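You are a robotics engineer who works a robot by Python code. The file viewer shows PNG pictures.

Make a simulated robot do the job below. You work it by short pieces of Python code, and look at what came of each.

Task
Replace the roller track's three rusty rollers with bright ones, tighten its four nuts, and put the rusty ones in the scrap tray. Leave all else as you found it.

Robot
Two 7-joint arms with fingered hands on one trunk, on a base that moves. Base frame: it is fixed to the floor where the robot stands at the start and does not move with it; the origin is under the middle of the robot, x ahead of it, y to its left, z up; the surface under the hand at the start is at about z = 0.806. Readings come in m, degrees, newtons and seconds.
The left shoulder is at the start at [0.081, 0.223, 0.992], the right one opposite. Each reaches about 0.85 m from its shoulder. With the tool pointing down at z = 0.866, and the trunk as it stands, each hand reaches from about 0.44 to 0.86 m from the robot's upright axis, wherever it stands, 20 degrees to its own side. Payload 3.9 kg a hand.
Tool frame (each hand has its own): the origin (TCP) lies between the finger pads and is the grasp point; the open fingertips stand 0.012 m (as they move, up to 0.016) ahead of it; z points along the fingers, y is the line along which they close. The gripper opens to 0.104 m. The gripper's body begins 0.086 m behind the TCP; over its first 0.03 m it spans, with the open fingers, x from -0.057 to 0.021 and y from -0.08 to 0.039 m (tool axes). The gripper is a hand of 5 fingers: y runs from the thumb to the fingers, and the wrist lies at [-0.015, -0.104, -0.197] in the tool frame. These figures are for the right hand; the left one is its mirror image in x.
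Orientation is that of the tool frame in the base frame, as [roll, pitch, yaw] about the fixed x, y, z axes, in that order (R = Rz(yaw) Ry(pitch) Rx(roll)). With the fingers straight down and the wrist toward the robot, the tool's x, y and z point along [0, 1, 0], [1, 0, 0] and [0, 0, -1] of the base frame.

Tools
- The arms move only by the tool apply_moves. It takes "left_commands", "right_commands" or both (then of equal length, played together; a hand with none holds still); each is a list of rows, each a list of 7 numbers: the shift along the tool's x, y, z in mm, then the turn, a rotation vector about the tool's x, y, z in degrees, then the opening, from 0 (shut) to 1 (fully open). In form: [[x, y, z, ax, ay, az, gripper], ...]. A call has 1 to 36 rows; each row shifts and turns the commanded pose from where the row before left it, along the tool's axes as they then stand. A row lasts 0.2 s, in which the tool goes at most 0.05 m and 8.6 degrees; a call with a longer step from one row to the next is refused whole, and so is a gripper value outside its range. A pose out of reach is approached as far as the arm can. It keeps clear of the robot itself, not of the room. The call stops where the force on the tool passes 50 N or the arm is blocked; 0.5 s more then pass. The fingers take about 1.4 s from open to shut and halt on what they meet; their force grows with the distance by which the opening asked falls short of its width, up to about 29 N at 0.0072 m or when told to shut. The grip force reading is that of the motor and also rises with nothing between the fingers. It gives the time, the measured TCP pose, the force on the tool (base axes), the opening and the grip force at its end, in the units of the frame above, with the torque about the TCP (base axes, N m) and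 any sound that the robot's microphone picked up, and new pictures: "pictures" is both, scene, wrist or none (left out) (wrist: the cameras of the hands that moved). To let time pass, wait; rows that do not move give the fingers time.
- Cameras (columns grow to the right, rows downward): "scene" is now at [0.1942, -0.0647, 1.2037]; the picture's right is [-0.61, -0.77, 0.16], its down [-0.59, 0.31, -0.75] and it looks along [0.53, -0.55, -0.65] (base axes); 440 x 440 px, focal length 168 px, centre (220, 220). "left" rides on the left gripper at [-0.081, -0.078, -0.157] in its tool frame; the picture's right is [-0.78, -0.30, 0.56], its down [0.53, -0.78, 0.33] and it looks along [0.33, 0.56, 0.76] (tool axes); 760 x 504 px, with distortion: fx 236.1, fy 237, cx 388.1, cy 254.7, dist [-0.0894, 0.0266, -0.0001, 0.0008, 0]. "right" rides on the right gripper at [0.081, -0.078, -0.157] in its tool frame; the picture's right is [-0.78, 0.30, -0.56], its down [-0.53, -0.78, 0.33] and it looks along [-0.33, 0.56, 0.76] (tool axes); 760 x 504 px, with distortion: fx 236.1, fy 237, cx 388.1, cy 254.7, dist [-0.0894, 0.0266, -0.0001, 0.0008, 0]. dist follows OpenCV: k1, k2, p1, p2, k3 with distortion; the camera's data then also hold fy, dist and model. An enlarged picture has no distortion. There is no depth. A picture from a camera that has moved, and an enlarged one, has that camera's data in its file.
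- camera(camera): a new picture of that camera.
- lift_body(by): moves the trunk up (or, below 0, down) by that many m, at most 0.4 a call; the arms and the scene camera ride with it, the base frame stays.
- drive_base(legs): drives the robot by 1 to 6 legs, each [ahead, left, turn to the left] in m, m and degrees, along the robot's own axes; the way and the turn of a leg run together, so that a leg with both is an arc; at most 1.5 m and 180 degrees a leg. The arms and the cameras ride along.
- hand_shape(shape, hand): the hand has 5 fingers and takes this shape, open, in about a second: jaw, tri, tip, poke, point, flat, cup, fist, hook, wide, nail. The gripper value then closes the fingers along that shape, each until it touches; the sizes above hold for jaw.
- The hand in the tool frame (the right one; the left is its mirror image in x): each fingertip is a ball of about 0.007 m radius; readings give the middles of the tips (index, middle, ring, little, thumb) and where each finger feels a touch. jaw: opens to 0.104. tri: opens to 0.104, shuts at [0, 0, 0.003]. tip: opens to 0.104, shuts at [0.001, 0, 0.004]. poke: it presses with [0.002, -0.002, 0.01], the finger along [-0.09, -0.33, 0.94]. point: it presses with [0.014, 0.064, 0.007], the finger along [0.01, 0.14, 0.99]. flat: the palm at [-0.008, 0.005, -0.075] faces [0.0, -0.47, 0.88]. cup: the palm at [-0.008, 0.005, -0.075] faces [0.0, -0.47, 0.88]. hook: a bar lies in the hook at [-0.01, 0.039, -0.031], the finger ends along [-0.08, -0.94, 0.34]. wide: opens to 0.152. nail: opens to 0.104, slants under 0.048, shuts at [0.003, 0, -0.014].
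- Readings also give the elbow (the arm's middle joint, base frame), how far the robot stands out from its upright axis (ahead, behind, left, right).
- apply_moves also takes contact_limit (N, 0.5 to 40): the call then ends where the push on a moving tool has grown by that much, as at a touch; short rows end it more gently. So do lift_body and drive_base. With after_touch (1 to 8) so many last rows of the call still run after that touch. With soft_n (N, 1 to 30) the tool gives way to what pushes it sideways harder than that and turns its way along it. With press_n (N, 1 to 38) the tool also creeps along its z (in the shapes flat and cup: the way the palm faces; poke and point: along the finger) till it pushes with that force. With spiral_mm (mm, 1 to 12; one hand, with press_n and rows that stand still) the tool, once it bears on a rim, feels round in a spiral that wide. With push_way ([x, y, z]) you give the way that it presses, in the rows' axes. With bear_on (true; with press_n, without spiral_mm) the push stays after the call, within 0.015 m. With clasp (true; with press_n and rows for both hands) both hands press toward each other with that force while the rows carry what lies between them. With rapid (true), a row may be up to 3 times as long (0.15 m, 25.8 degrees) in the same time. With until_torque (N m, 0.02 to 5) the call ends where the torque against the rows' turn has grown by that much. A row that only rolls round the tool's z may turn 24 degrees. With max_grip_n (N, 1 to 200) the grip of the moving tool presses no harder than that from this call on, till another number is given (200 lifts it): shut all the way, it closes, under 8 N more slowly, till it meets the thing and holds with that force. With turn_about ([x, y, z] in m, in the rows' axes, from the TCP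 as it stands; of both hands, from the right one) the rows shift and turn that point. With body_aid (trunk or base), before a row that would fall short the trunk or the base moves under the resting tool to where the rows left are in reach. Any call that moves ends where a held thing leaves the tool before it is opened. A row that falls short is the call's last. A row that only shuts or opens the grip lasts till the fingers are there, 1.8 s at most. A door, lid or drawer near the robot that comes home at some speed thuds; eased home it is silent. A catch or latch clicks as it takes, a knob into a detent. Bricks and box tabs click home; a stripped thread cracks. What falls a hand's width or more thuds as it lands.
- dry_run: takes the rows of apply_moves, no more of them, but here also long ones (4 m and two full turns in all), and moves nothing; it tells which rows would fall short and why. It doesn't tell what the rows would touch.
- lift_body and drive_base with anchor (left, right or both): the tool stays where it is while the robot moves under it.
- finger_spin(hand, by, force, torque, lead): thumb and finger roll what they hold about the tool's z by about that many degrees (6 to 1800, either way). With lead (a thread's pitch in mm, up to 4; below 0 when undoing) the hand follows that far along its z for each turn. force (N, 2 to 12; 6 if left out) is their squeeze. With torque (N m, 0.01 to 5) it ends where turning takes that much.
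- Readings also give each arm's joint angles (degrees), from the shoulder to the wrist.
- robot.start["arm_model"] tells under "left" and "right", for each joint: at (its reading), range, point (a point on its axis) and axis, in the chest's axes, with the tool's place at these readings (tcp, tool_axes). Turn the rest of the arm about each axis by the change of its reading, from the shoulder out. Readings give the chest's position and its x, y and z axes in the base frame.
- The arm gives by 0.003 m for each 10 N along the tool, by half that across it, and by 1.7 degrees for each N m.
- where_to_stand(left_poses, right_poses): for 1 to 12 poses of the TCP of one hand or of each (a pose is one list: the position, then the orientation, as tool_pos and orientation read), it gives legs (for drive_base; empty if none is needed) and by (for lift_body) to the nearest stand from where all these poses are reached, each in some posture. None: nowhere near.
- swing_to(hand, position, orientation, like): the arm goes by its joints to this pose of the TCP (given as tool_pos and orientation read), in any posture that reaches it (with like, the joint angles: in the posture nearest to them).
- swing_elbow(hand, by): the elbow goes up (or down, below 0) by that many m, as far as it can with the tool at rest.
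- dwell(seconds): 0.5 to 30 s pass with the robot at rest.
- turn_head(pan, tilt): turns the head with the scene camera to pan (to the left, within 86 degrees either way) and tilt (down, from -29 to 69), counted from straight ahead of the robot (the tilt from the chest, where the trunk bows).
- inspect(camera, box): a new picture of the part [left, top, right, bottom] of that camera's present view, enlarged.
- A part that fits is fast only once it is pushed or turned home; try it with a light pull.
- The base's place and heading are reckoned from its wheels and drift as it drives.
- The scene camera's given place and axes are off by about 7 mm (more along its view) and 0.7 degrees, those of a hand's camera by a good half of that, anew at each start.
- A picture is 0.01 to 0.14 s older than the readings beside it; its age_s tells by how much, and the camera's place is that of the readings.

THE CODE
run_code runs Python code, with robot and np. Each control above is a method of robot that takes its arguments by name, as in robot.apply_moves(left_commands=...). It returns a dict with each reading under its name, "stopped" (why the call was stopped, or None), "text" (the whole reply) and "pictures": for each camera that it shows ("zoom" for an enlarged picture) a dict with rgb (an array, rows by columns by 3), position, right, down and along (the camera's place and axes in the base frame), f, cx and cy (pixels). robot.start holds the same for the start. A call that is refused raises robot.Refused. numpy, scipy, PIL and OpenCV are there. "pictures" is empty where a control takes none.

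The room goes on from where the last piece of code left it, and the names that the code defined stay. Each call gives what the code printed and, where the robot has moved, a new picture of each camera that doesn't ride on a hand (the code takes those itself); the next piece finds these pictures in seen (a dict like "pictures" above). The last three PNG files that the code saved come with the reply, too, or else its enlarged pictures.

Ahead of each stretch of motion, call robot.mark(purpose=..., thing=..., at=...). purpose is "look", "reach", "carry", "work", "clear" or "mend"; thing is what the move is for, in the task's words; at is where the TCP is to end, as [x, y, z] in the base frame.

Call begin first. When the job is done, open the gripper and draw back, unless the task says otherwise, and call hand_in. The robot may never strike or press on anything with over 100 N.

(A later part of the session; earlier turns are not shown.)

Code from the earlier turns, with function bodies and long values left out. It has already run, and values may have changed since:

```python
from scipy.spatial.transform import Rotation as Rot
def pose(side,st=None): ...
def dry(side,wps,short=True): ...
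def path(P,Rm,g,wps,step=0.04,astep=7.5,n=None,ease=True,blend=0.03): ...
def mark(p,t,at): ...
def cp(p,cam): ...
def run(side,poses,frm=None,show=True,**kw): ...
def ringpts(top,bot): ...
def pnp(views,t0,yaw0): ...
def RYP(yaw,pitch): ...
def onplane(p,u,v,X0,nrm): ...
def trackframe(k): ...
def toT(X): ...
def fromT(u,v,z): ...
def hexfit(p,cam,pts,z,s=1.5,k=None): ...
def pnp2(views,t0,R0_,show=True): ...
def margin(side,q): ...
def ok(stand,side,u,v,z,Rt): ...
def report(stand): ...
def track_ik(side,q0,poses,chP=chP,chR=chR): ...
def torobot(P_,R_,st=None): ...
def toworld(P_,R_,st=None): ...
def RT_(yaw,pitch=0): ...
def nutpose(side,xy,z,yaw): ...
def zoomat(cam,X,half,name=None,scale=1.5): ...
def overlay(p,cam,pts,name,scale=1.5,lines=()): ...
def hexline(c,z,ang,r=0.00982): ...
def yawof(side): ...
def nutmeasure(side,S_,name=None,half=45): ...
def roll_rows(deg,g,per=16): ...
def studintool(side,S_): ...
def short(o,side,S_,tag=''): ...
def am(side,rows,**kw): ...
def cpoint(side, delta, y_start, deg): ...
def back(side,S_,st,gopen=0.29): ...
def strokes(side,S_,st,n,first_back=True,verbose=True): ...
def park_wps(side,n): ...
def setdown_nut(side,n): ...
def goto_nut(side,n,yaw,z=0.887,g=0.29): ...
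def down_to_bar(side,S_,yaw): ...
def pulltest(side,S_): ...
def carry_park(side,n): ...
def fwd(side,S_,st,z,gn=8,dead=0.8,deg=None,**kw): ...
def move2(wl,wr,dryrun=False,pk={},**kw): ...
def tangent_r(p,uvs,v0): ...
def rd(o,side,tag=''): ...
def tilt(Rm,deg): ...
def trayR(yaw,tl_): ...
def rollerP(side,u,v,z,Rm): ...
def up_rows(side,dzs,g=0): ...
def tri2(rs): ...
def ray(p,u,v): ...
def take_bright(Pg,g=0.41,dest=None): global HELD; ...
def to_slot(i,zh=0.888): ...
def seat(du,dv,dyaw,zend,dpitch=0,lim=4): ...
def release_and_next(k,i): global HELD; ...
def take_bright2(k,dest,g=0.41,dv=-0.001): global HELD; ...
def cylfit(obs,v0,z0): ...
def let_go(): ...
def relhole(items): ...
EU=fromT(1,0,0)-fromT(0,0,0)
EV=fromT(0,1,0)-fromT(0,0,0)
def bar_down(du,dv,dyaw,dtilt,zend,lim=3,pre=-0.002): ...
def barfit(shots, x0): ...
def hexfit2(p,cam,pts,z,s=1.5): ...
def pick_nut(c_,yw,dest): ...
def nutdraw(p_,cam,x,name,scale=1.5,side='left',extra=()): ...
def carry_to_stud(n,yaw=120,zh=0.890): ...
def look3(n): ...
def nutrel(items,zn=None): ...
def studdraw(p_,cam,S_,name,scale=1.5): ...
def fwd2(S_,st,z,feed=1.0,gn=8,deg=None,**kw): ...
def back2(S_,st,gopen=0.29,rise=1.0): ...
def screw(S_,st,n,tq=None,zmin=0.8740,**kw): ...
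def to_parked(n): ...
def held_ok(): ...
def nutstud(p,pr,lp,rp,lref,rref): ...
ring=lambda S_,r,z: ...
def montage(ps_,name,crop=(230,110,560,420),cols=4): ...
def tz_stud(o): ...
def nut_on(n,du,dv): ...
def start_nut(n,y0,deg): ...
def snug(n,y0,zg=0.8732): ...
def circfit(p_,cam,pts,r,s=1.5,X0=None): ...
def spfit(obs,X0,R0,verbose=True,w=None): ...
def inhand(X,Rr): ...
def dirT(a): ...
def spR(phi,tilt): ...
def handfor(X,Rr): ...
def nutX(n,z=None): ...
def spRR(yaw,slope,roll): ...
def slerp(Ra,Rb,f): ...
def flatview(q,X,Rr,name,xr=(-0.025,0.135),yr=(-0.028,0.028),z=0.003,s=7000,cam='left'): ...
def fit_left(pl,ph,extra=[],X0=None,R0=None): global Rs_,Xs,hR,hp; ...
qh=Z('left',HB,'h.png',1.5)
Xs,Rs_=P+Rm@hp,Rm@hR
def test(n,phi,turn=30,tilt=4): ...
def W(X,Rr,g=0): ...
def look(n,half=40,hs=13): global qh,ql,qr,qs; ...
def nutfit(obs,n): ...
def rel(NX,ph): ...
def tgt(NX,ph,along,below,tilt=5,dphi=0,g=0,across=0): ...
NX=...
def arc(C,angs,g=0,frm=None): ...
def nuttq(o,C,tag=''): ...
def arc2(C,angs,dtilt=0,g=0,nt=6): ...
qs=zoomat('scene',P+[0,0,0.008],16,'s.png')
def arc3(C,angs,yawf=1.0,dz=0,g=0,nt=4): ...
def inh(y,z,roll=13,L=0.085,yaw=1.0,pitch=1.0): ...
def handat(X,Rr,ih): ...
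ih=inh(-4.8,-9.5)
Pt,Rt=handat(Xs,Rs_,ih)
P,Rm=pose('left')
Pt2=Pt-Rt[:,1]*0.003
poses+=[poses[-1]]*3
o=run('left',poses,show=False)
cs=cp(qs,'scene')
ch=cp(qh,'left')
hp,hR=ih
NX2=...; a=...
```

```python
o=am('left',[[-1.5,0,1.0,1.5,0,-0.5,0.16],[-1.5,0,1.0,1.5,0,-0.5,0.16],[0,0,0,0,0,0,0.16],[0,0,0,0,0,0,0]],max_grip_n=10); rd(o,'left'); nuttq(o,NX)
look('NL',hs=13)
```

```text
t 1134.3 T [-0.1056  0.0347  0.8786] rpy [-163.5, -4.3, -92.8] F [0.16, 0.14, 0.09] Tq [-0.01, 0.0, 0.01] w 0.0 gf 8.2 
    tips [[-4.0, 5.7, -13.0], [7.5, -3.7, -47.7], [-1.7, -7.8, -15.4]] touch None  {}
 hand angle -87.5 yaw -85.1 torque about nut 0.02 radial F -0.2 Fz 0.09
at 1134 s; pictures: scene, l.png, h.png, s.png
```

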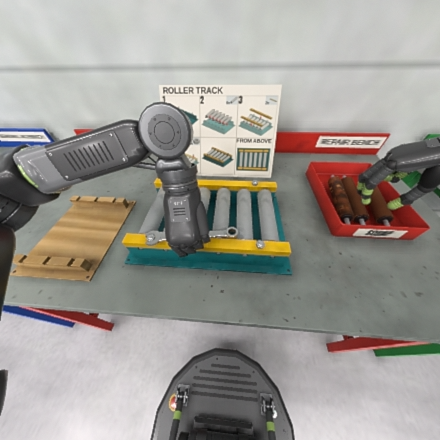

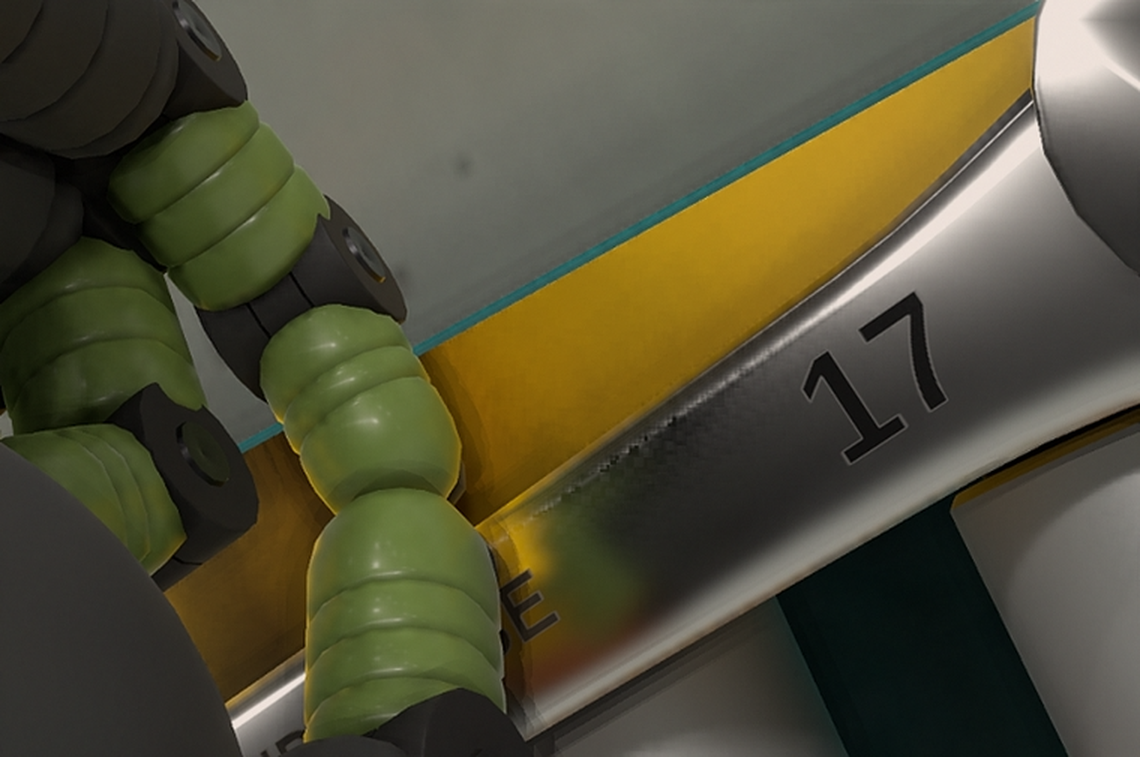

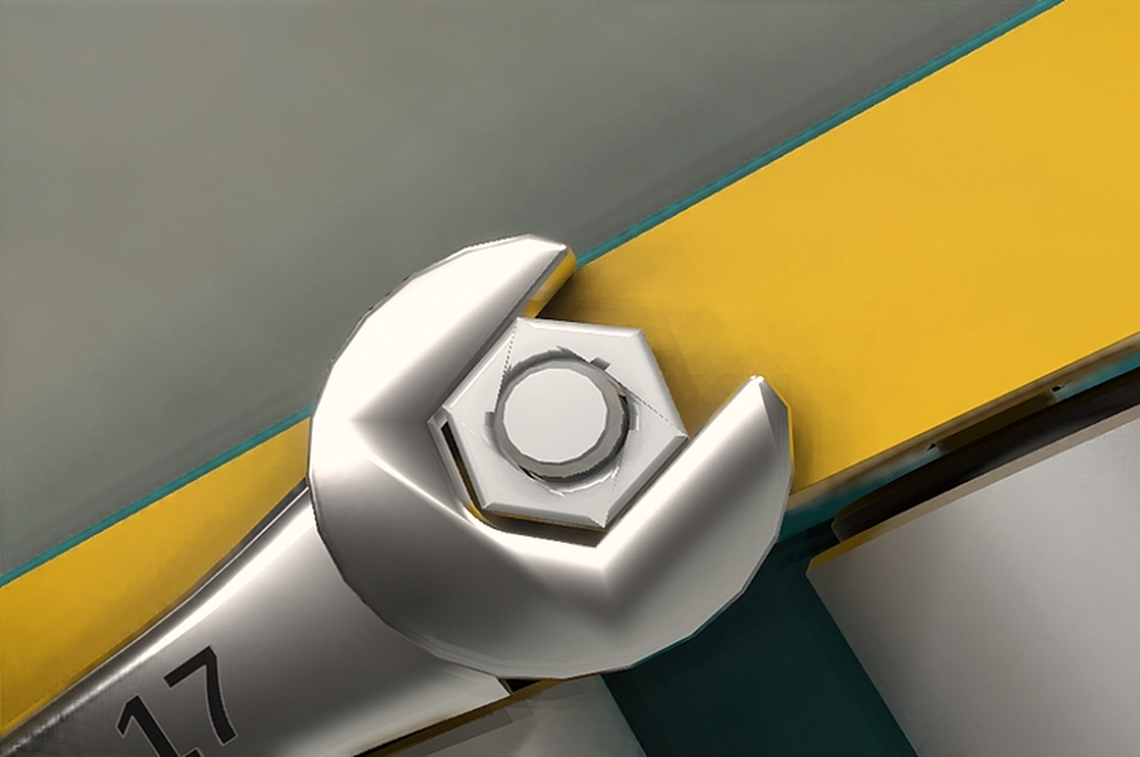

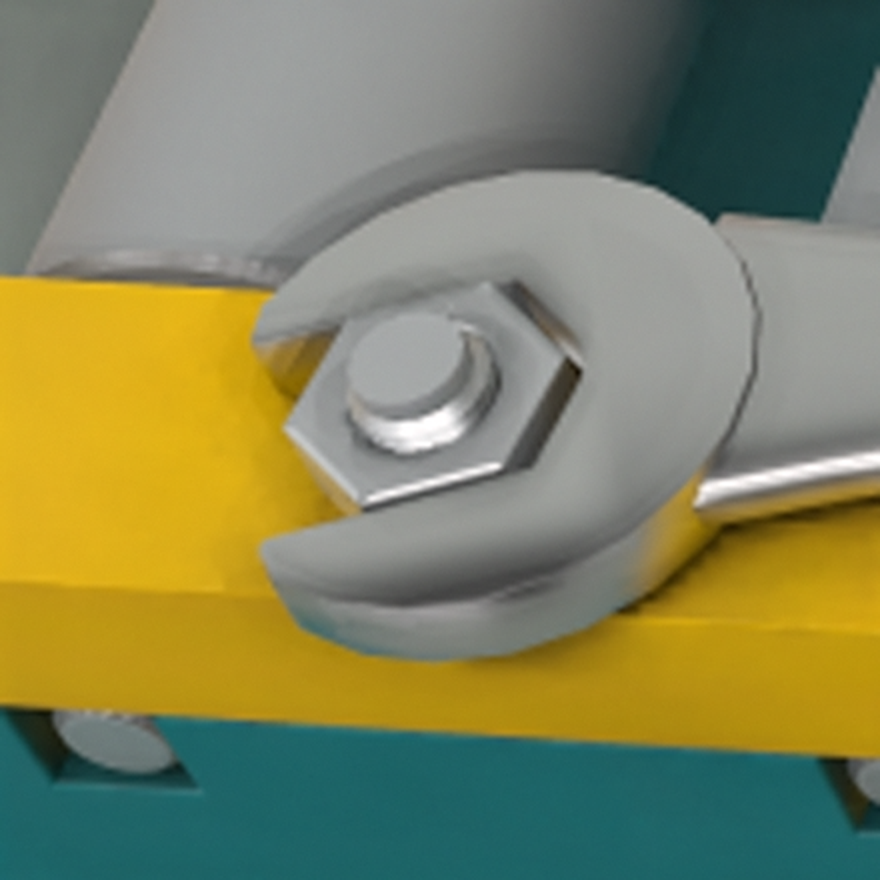

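```python
cs=cp(qs,'scene'); ch=cp(qh,'left')
fit_left({'Etop':(529,568),'Ebot':(559,618),'1top':(822,353),'7cor':(915,291),'7bot':(937,407)},{'7cor':(211,645),'tipA':(569,249),'inA':(429,422),'inB':(597,547),'tipB':(754,376)})
NX2,a=nutfit([(ch,1.5,[(482,510),(606,528),(688,436),(640,328),(518,317),(441,409)])],'NL')
rel(NX2,a); print('shank at pinch z',toT(Xs+Rs_@np.array([0.083,0.0025,0])),'ring',toT(Xs+Rs_@np.array([0.187,0.0025,0])))
cr=None; qr=zoomat('right',Xs+Rs_@np.array([0.15,0.0025,0]),40,'r.png'); qs=zoomat('scene',Xs+Rs_@np.array([0.16,0.0025,0]),20,'s.png')
```

```text
res mm [ 0.05 -0.12 -0.18  0.1   0.1   0.14  0.17 -0.02  0.07 -0.14  0.08  0.01 -0.14 -0.   -0.27  0.01 -0.21 -0.07  0.33  0.1 ]
JC [-0.1066  0.1214  0.8827] in hand [-85.9757  -9.2275  -8.3269] roll 15.9 axis [ 0.996 -0.014  0.083] shank mid at grip [ -0.0918 -12.8678  -0.4423]
nut [-0.1074  0.1228  0.886 ] ang 293.0 mod 53.0 r 9.87 rms 0.07
jaw ang 292.5 tilt 0.1 roll 0.5 | JC from nut: along 1.5 across 0.2 below nut top 3.3
shank at pinch z [-0.0939  0.0394  0.8827] ring [-0.0811 -0.0638  0.8826]
at 1134 s; pictures: r.png, s.png
```

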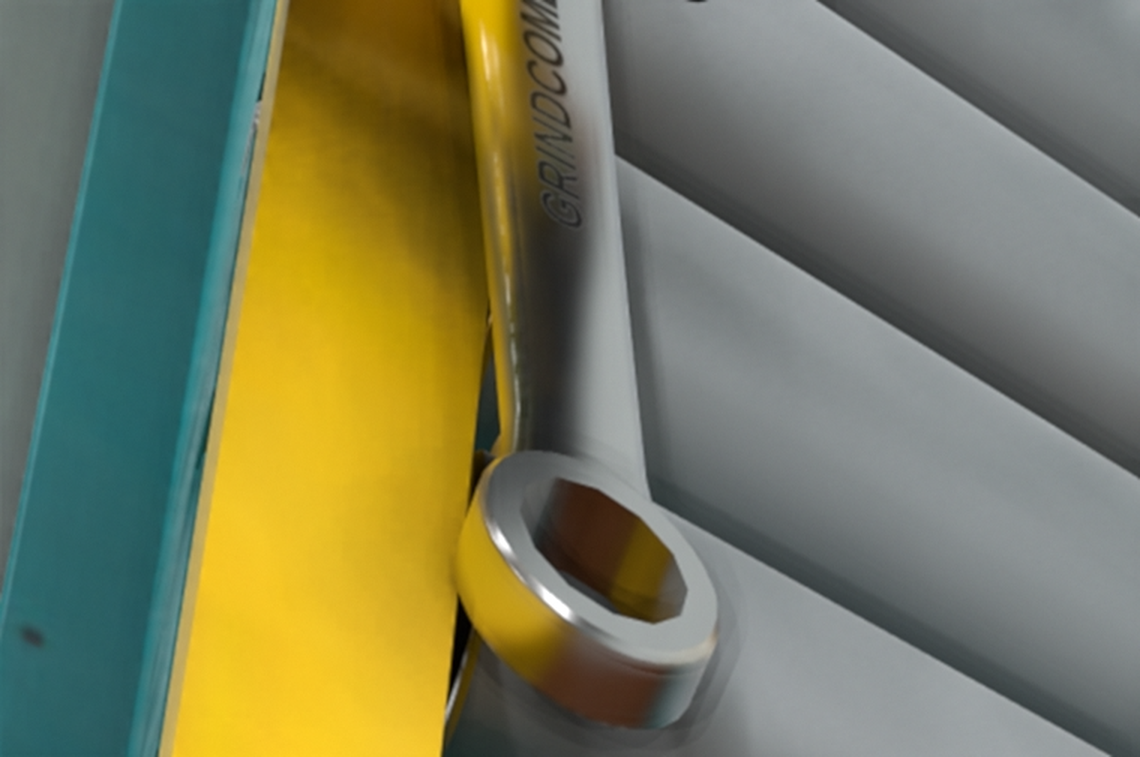

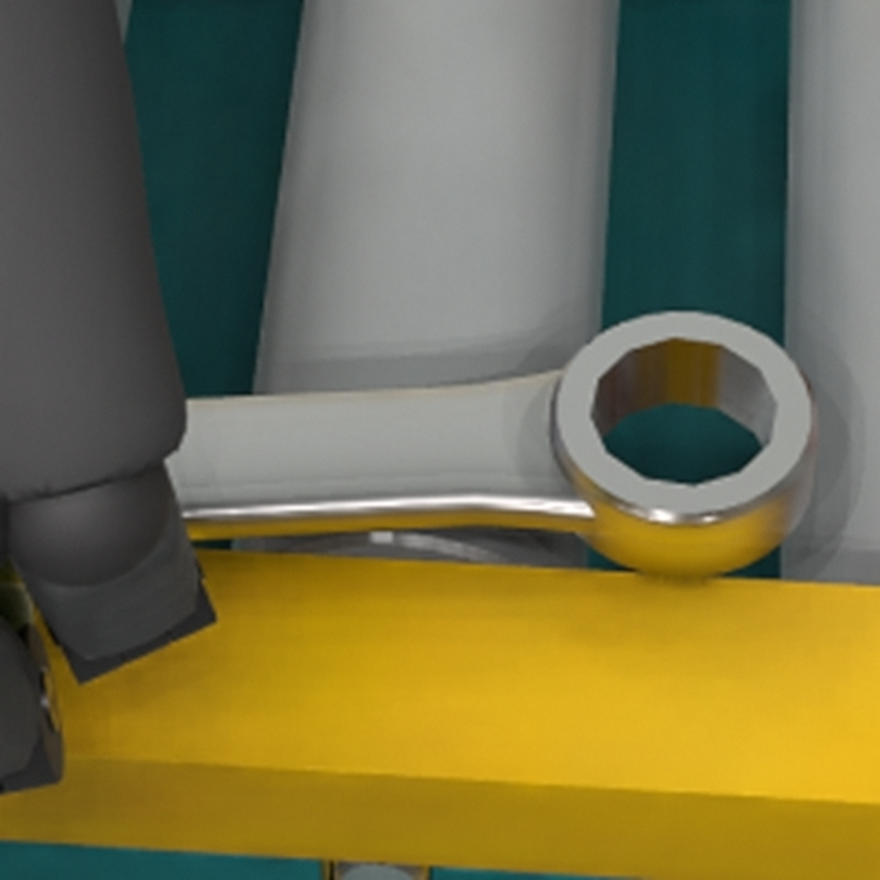

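```python
Pt,Rt=handat(Xs,Rs_,inh(-1.2,-11.5,roll=0,L=0.0845,yaw=0.8,pitch=0)); print(toT(Pt))
mark('mend','spanner',Pt)
P,Rm=pose('left')
poses=path(P,Rm,0.0,[(Pt+[0,0,0.010],Rt,0.28)],n=5)+[(Pt+[0,0,d],Rt,0.28) for d in (0.006,0.003,0.001,0,-0.001,-0.002)]
o=run('left',poses,show=False,contact_limit=2.5); rd(o,'left'); look('NL',hs=13)
```

```text
[-0.0948  0.0377  0.8712]
 t 1137.0 T [-0.0948  0.0382  0.8722] rpy [-179.2, -0.3, -90.0] F [0.6, 0.2, 2.0] Tq [0.01, 0.03, 0.0] w 0.0288 gf 0.0 
    tips [[-1.3, 22.4, -14.0], [7.4, -4.2, -46.6], [-2.2, -21.9, -15.9]] touch [[-0.0058, 0.018, -0.0077], None, None, None, None] stopped in row 11 (left hand): the force on the tool changed by as much as was asked; the  {}
at 1137 s; pictures: scene, l.png, h.png, s.png
```

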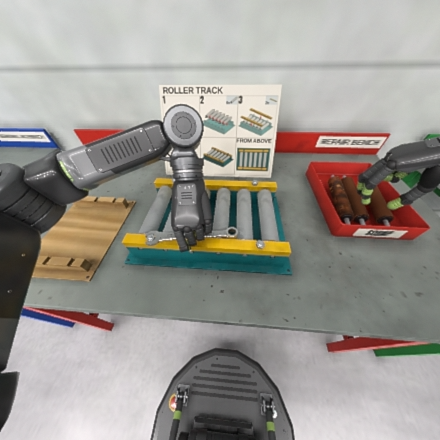

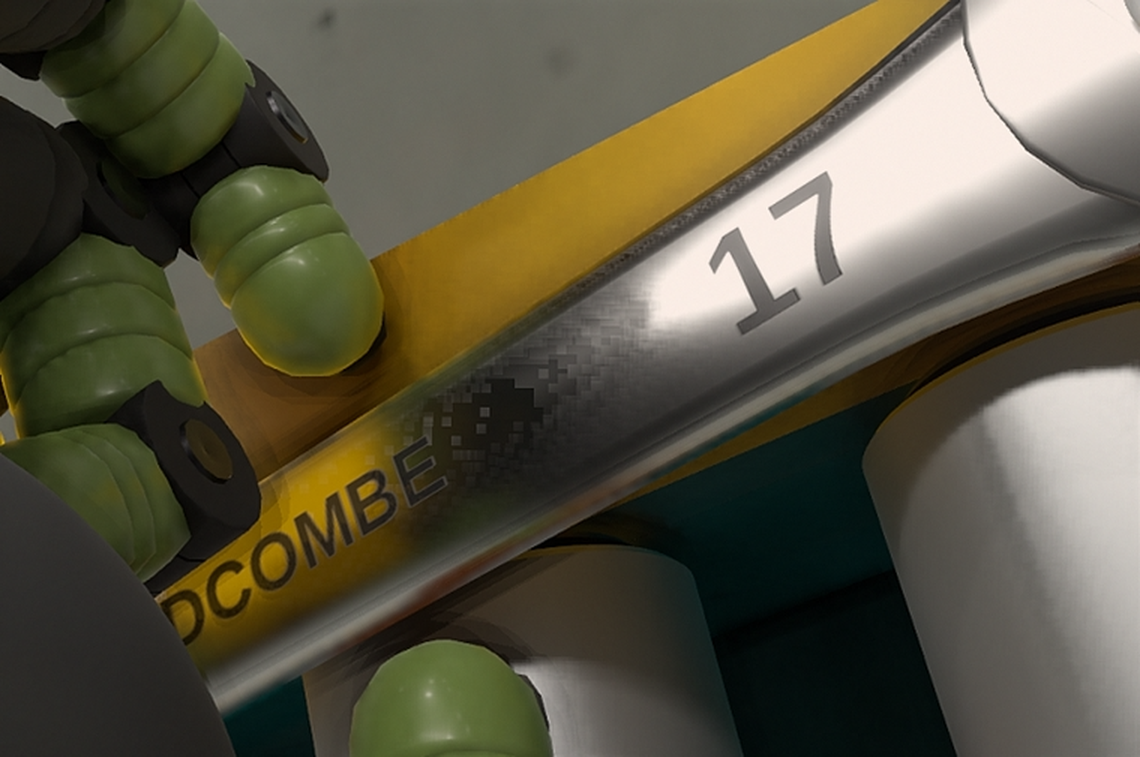

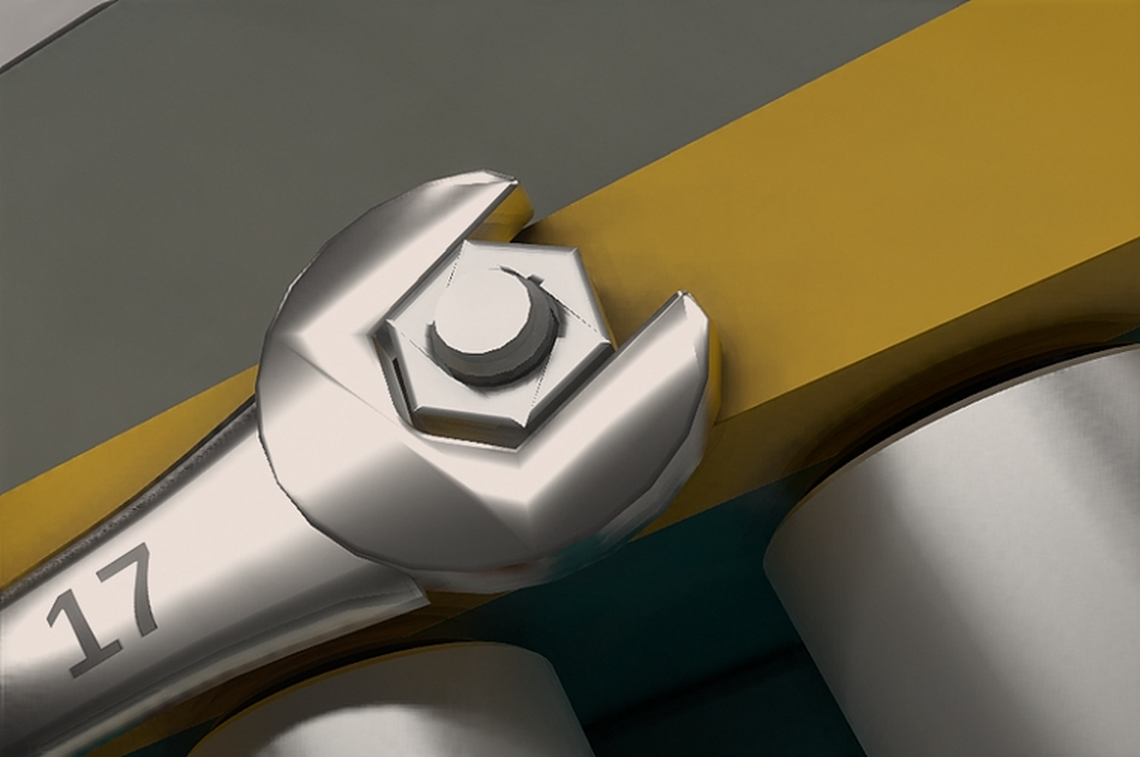

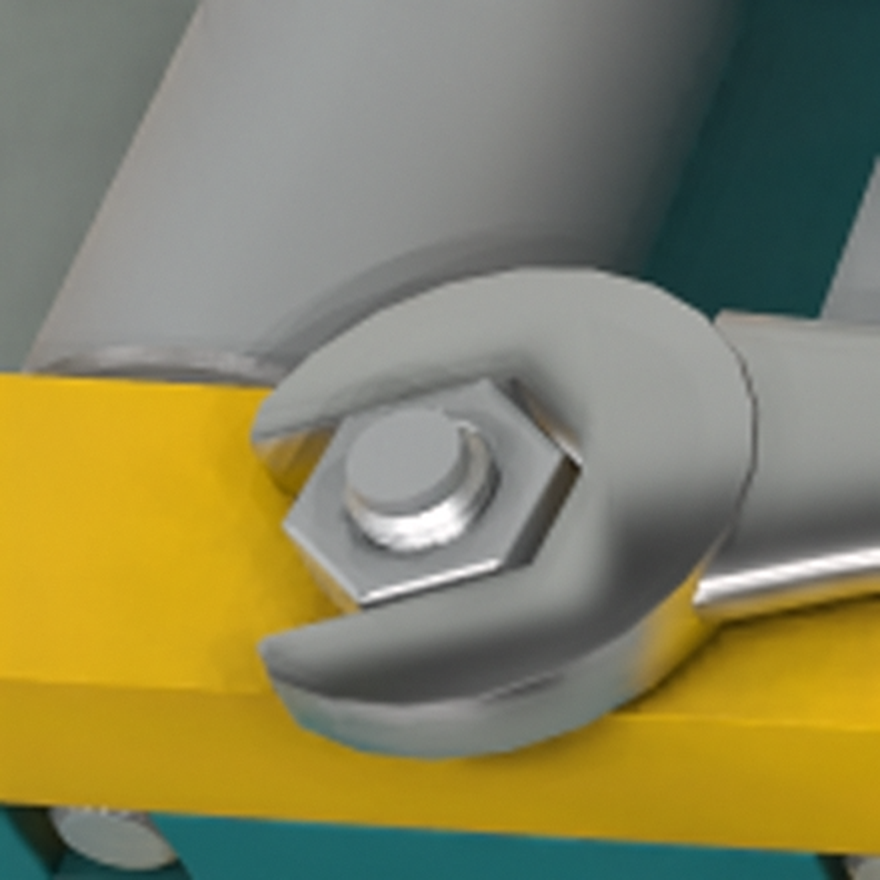

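```python
fit_left({'O':(271,560),'Etop':(429,437),'Ebot':(449,487),'1top':(733,229),'7cor':(831,172),'7bot':(835,280)},{'7cor':(147,541),'tipA':(519,181),'inA':(374,335),'inB':(518,449),'tipB':(679,291)})
o=am('left',[[0,0,0,0,0,0,0],[0,0,0,0,0,0,0]],max_grip_n=7); rd(o,'left')
P,Rm=pose('left'); dj=dirT(292.5)
mark('carry','spanner',P+dj*0.03+[0,0,0.025])
o=run('left',[(P+dj*a+[0,0,z],Rm,0) for a,z in ((0.002,0.001),(0.008,0.0025),(0.016,0.004),(0.023,0.007),(0.028,0.014),(0.03,0.022),(0.03,0.025),(0.03,0.025),(0.03,0.025))],show=False,max_grip_n=11); rd(o,'left'); look('NL',hs=20)
```

```text
res mm [ 0.23  0.12 -0.05 -0.14 -0.3  -0.11  0.15  0.22 -0.02 -0.07  0.05 -0.15  0.06  0.09 -0.2   0.05 -0.28  0.01 -0.04 -0.15  0.39  0.11]
JC [-0.1069  0.1208  0.8795] in hand [-83.4407   0.756   -7.7597] roll 2.4 axis [ 1.     0.005 -0.011] shank mid at grip [ 0.0148 -1.2862 -8.5933]
 t 1138.5 T [-0.0948  0.0381  0.8726] rpy [-179.1, -0.3, -90.0] F [0.05, -0.4, 0.82] Tq [0.02, -0.02, 0.06] w 0.0129 gf 7.3 
    tips [[-3.1, 13.0, -12.8], [7.7, -4.3, -51.5], [-2.6, -15.2, -16.0]] touch [[0.0006, 0.0087, -0.0077], None, None, None, [0.0004, -0.0104, -0.0082]]  {}
 t 1140.2 T [-0.0849  0.0146  0.8819] rpy [-179.3, -0.1, -89.8] F [0.0, 0.2, 0.1] Tq [-0.01, -0.02, 0.02] w 0.0 gf 4.1 
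    tips [[-3.6, 4.6, -12.4], [8.5, -4.5, -47.5], [-1.8, -6.8, -13.6]] touch None stopped in row 7 (left hand): the held thing left the tool; the commanded pose is now the  {}
at 1140 s; pictures: scene, l.png, h.png, s.png
```

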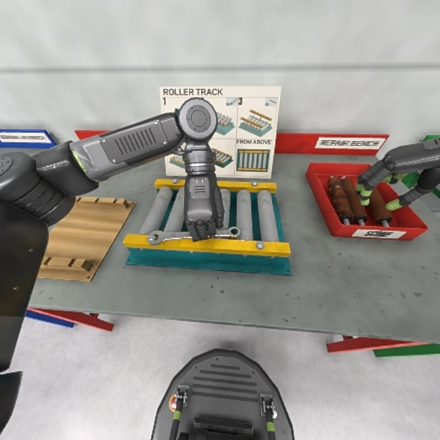

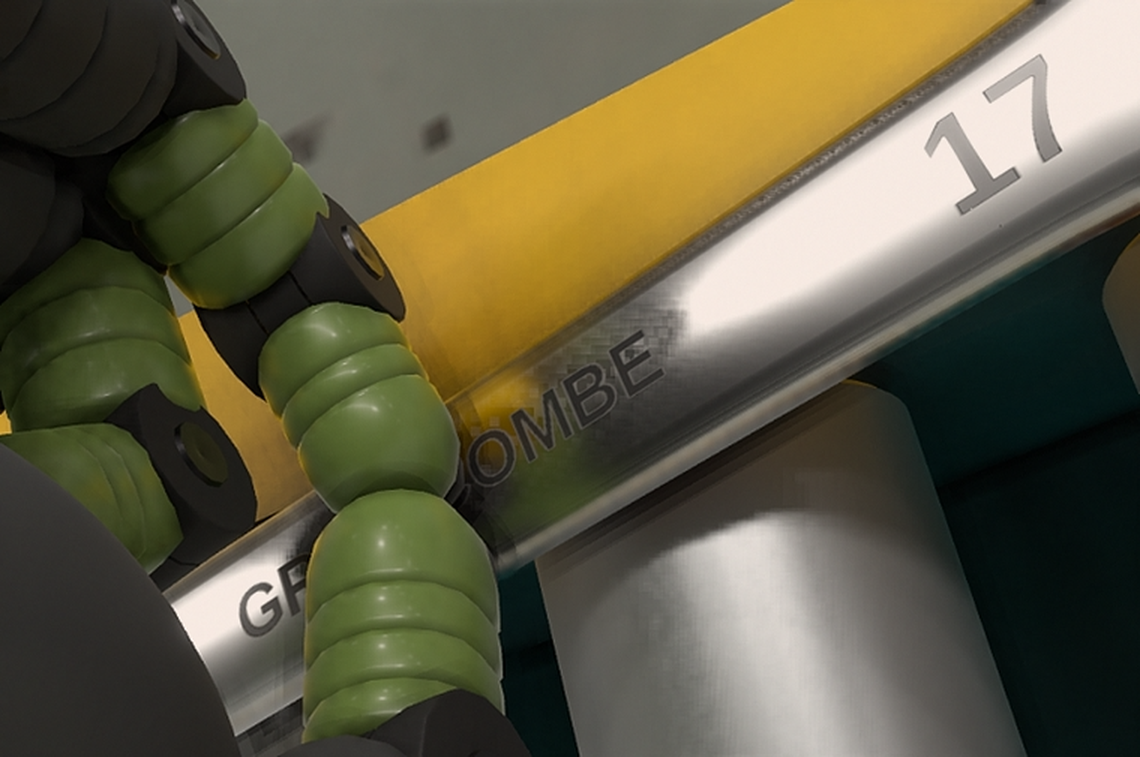

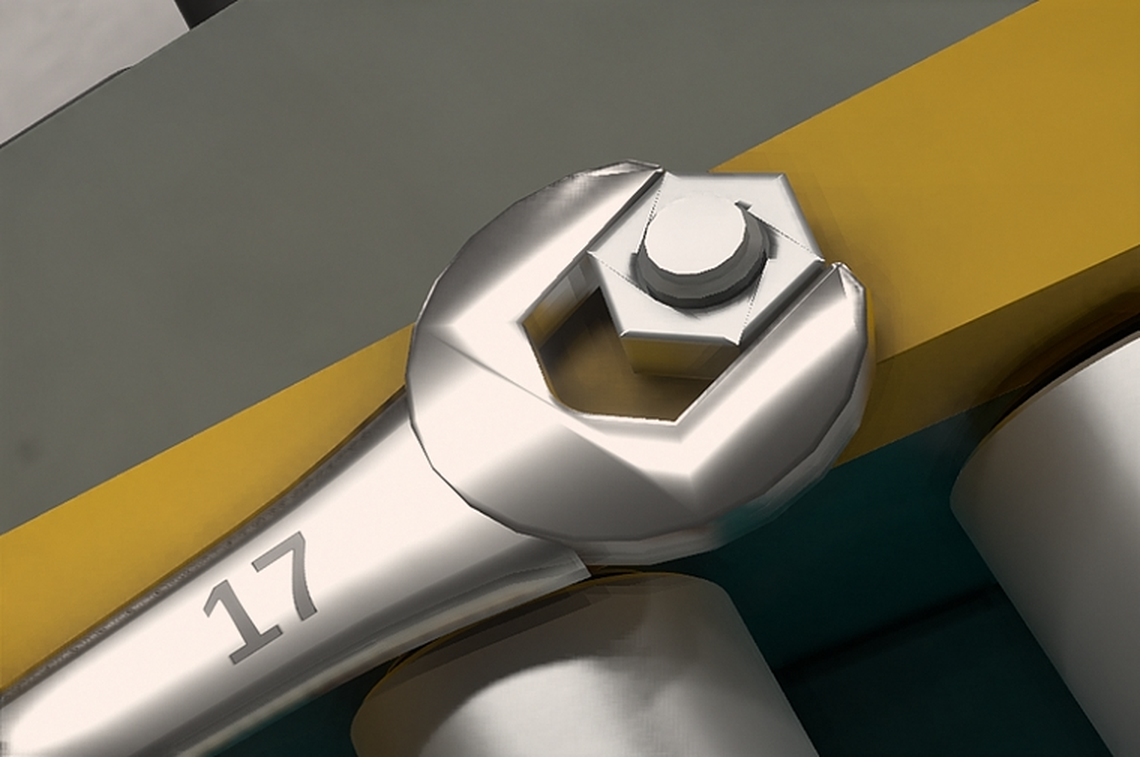

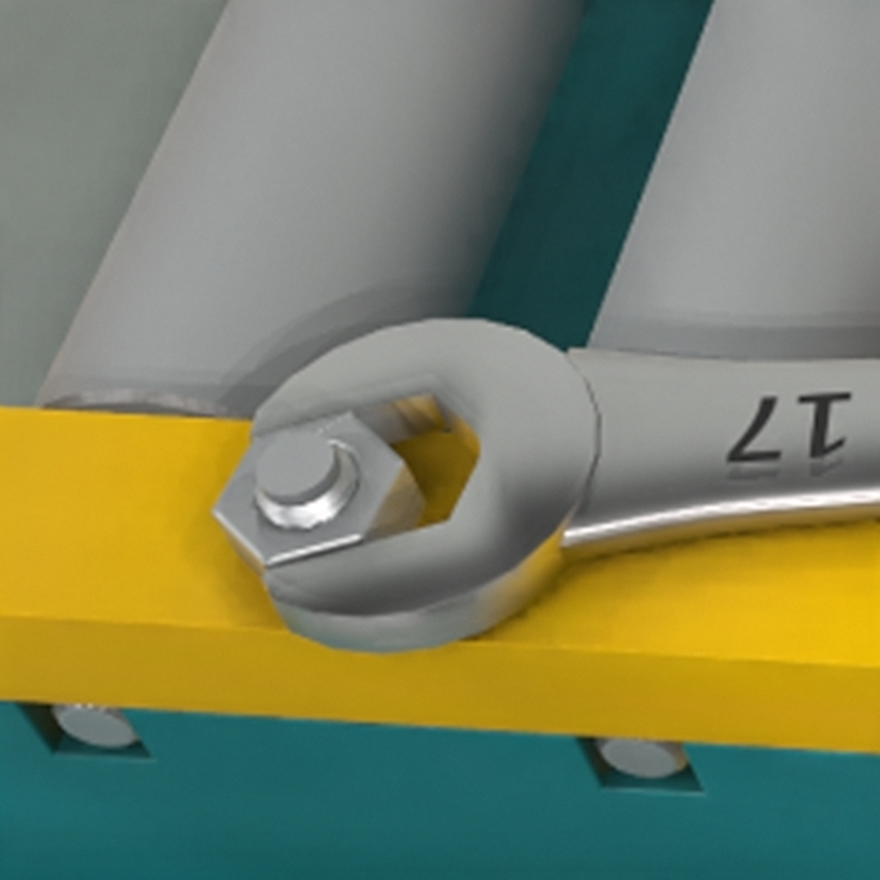

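```python
cs=cp(qs,'scene'); ch=cp(qh,'left'); hp=hp+np.array([-0.017,0,0.009])
fit_left({'G':(262,607),'O':(490,457),'Etop':(643,329),'Ebot':(664,378),'1top':(946,115),'7cor':(1044,53),'7bot':(1051,158)},{'7cor':(302,531),'tipA':(664,170),'inA':(522,321),'inB':(677,421),'tipB':(834,263)},
 [(cs,2,'inA',(450,520)),(cs,2,'inB',(435,394)),(cs,2,'tipA',(263,570)),(cs,2,'7cor',(728,461))])
NX2,a=nutfit([(ch,1.5,[(621,334),(741,343),(824,260),(783,173),(667,172),(588,252)]),(cs,2,[(401,465),(349,410),(253,439),(214,514),(266,564),(360,537)])],'NL')
rel(NX2,a); print('pinch',toT(Xs+Rs_@np.array([0.083,0.0025,0])),'ring',toT(Xs+Rs_@np.array([0.187,0.0025,0])))
# reach of the remaining nuts
hp_now,hR_now=hp.copy(),hR.copy(); hp,hR=inh(-2,-9,roll=15)
def chain(seq):
    w=[]; lab=[]; ph0=-68; X0=fromT(-0.06,0.08,0.91); w.append(handfor(X0,spR(ph0,5))); lab.append('start')
    for n,phi in seq:
        X1=nutX(n)+dirT(phi)*0.03+[0,0,0.03]; k=max(1,int(abs(phi-ph0)//50)+1)
        for f in np.linspace(0,1,k+1)[1:]:
            G0=handfor(X0,spR(ph0,5))[0]; G1=handfor(X1,spR(phi,5))[0]
            w.append((G0*(1-f)+G1*f,handfor(X1,spR(ph0+(phi-ph0)*f,5))[1])); lab.append(n+' way')
        for d in (0,30,60,90): w.append(handfor(nutX(n),spR(phi-d,5))); lab.append(n+' %d'%(phi-d))
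        ph0=phi-82; X0=nutX(n)+[0,0,0.03]
    t=dry('left',w); print(seq,list(enumerate(lab,1)),t.split('left fingertips')[0][:400],sep='\n')
chain([('FL',-93.5)]); chain([('NR',80.7),('FR',210)]); chain([('FL',266.5)]); chain([('FL',206.5)])
hp,hR=hp_now,hR_now
```

```text
res mm [-0.27  0.16  0.3  -0.22  0.22 -0.3   0.24 -0.48  0.41 -0.16  0.21 -0.27  0.61 -0.53  0.21 -0.37 -0.13 -0.7   0.02 -0.32  0.14 -0.39  0.53 -0.27
  1.12 -0.48  0.95 -0.14  1.38  0.04  0.88 -0.41]
JC [-0.1051  0.1152  0.8808] in hand [-102.4164    6.1199    0.8433] roll 3.1 axis [ 1.    -0.011  0.007] shank mid at grip [-0.0279  2.5207  1.7367]
nut [-0.1086  0.1229  0.8847] ang 293.4 mod 53.4 r 9.68 rms 0.68
jaw ang 293.9 tilt -0.9 roll -2.2 | JC from nut: along 8.5 across 0.1 below nut top 3.9
pinch [-0.0903  0.0335  0.8802] ring [-0.0748 -0.0694  0.8797]
[('FL', -93.5)]
[(1, 'start'), (2, 'FL way'), (3, 'FL -93'), (4, 'FL -123'), (5, 'FL -153'), (6, 'FL -183')]
left hand would fall short: row 4, 5, 6 (row 4: joint 6, 7 at its end (1 is at the shoulder); short by 0.009 m and 7.0 degrees; another posture of the arm reaches the last pose; with body_aid the robot looks for a place from which the rows are in reach)

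[('NR', 80.7), ('FR', 210)]
[(1, 'start'), (2, 'NR way'), (3, 'NR way'), (4, 'NR way'), (5, 'NR 80'), (6, 'NR 50'), (7, 'NR 20'), (8, 'NR -9'), (9, 'FR way'), (10, 'FR way'), (11, 'FR way'), (12, 'FR way'), (13, 'FR way'), (14, 'FR 210'), (15, 'FR 180'), (16, 'FR 150'), (17, 'FR 120')]
every row is in reach

[('FL', 266.5)]
[(1, 'start'), (2, 'FL way'), (3, 'FL way'), (4, 'FL way'), (5, 'FL way'), (6, 'FL way'), (7, 'FL way'), (8, 'FL way'), (9, 'FL 266'), (10, 'FL 236'), (11, 'FL 206'), (12, 'FL 176')]
left hand would fall short: row 8, 9, 10 (row 8: joint 3, 7 at its end (1 is at the shoulder); short by 0.005 m and 16.0 degrees; another posture of the arm reaches the last pose; with body_aid the robot looks for a place from which the rows are in reach)

[('FL', 206.5)]
[(1, 'start'), (2, 'FL way'), (3, 'FL way'), (4, 'FL way'), (5, 'FL way'), (6, 'FL way'), (7, 'FL way'), (8, 'FL 206'), (9, 'FL 176'), (10, 'FL 146'), (11, 'FL 116')]
every row is in reach
at 1140 s; pictures: scene
```

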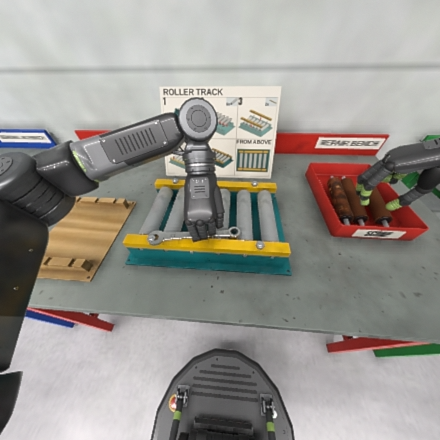

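```python
Rflat=spRR(np.degrees(np.arctan2(Rs_[:,0]@EV,Rs_[:,0]@EU)),0,0)
Pt,Rt=handat(Xs,Rflat,inh(-1.2,-9.5,roll=-3.5,L=0.0845,yaw=0.8,pitch=0)); print(toT(Pt))
mark('mend','spanner',Pt)
P,Rm=pose('left')
poses=path(P,Rm,0.0,[(Pt+[0,0,0.011],Rt,0.26)],n=4)+[(Pt+[0,0,d],Rt,0.26) for d in (0.006,0.003,0.001,0,-0.001,-0.002,-0.003)]
o=run('left',poses,show=False,contact_limit=3.5); rd(o,'left')
o=am('left',[[0,0,0,0,0,0,0]],max_grip_n=6); rd(o,'left'); look('NL',hs=20)
```

```text
[-0.0918  0.0317  0.8714]
 t 1142.8 T [-0.0927  0.0316  0.8705] rpy [176.8, 0.4, -88.2] F [-0.6, -0.1, 4.0] Tq [0.04, 0.06, 0.03] w 0.0268 gf 0.0 
    tips [[-1.6, 19.9, -13.9], [7.8, -3.3, -47.2], [-2.1, -20.4, -14.8]] touch [[-0.0064, 0.0164, -0.0074], None, None, None, None]  {}
 t 1144.4 T [-0.0927  0.0316  0.8702] rpy [176.8, 0.2, -88.3] F [-0.94, -0.57, 3.68] Tq [0.05, 0.02, -0.03] w 0.0143 gf 6.5 
    tips [[-3.0, 14.0, -14.8], [8.6, -4.2, -52.4], [-3.4, -14.4, -15.0]] touch [[-0.0016, 0.008, -0.0091], None, None, None, [-0.0024, -0.0101, -0.0131]]  {}
at 1144 s; pictures: scene, l.png, h.png, s.png
```

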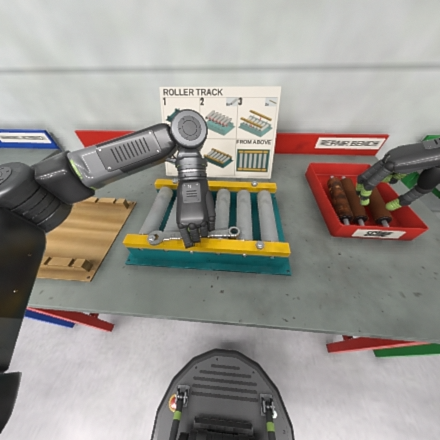

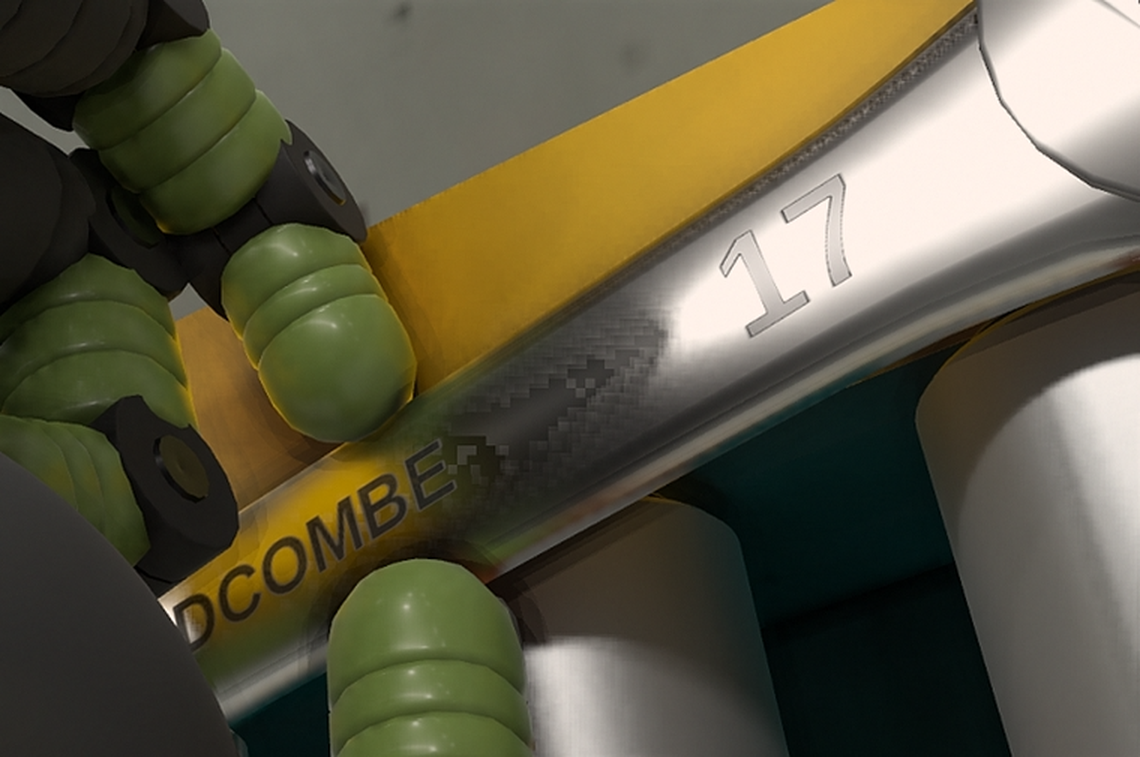

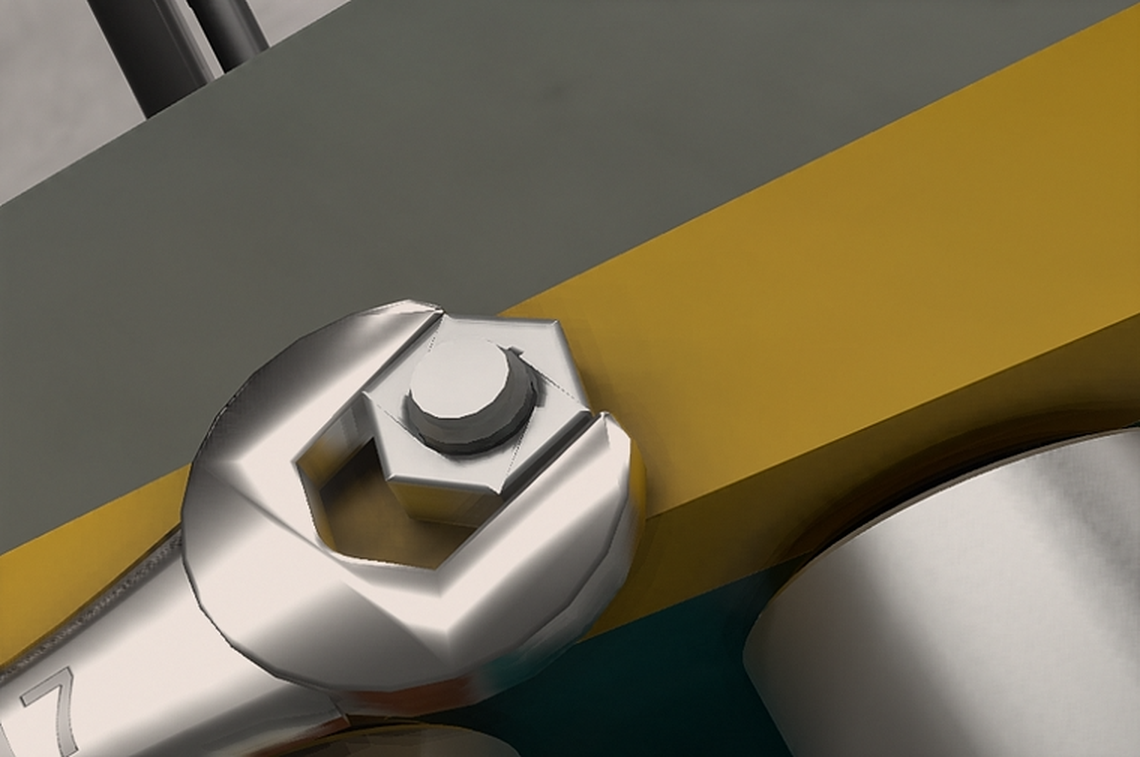

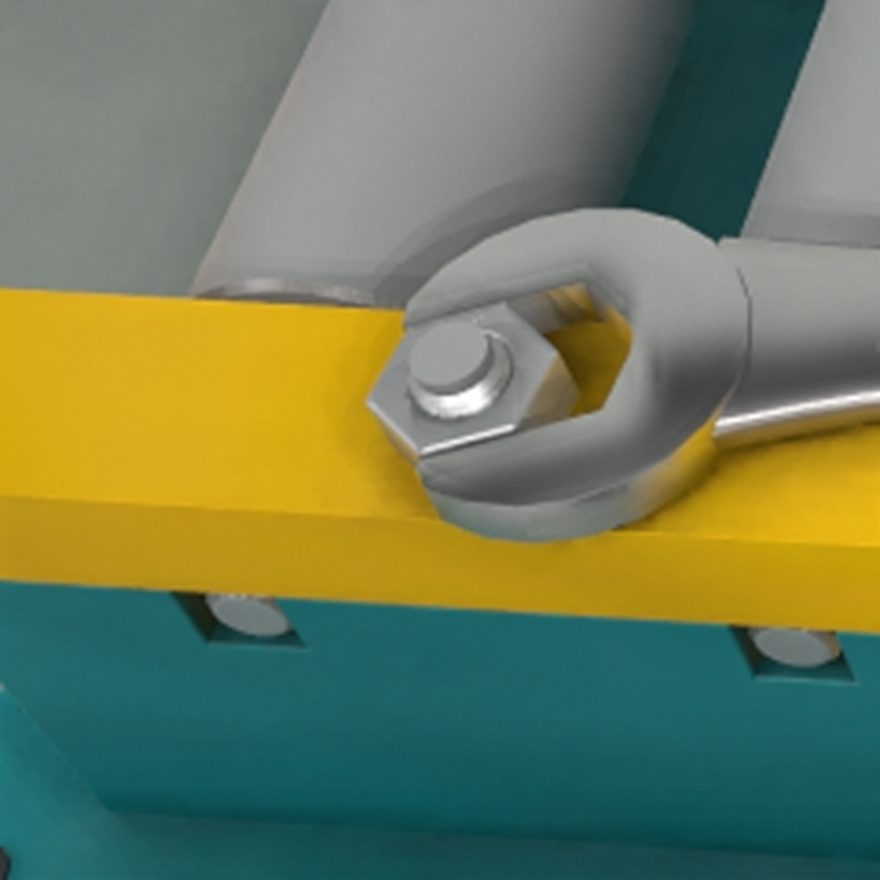

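```python
P,Rm=pose('left'); dj=dirT(293.5); Pe=fromT(-0.050,-0.001,P[2]+0.0012)
mark('mend','spanner',Pe)
poses=path(P,Rm,0,[(P+dj*0.003+[0,0,0.0012],Rm,0),(P+dj*0.02+[0,0,0.0012],Rm,0),(Pe,Rm,0)],step=0.007,blend=0.006); poses+=[poses[-1]]
o=run('left',poses,show=False,contact_limit=8); rd(o,'left'); look('NL',hs=25)
```

```text
t 1146.2 T [-0.0857  0.0113  0.8714] rpy [176.6, 0.1, -88.4] F [-3.1, -2.0, 1.9] Tq [0.02, -0.03, 0.03] w 0.0143 gf 6.1 
    tips [[-3.1, 14.9, -14.6], [7.7, -2.3, -59.2], [-2.0, -14.5, -16.1]] touch [[-0.0002, 0.0099, -0.0089], None, None, None, [0.0016, -0.0081, -0.0091]] stopped in row 6 (left hand): the force on the tool changed by as much as was asked; the c {}
at 1146 s; pictures: scene, l.png, h.png, s.png
```

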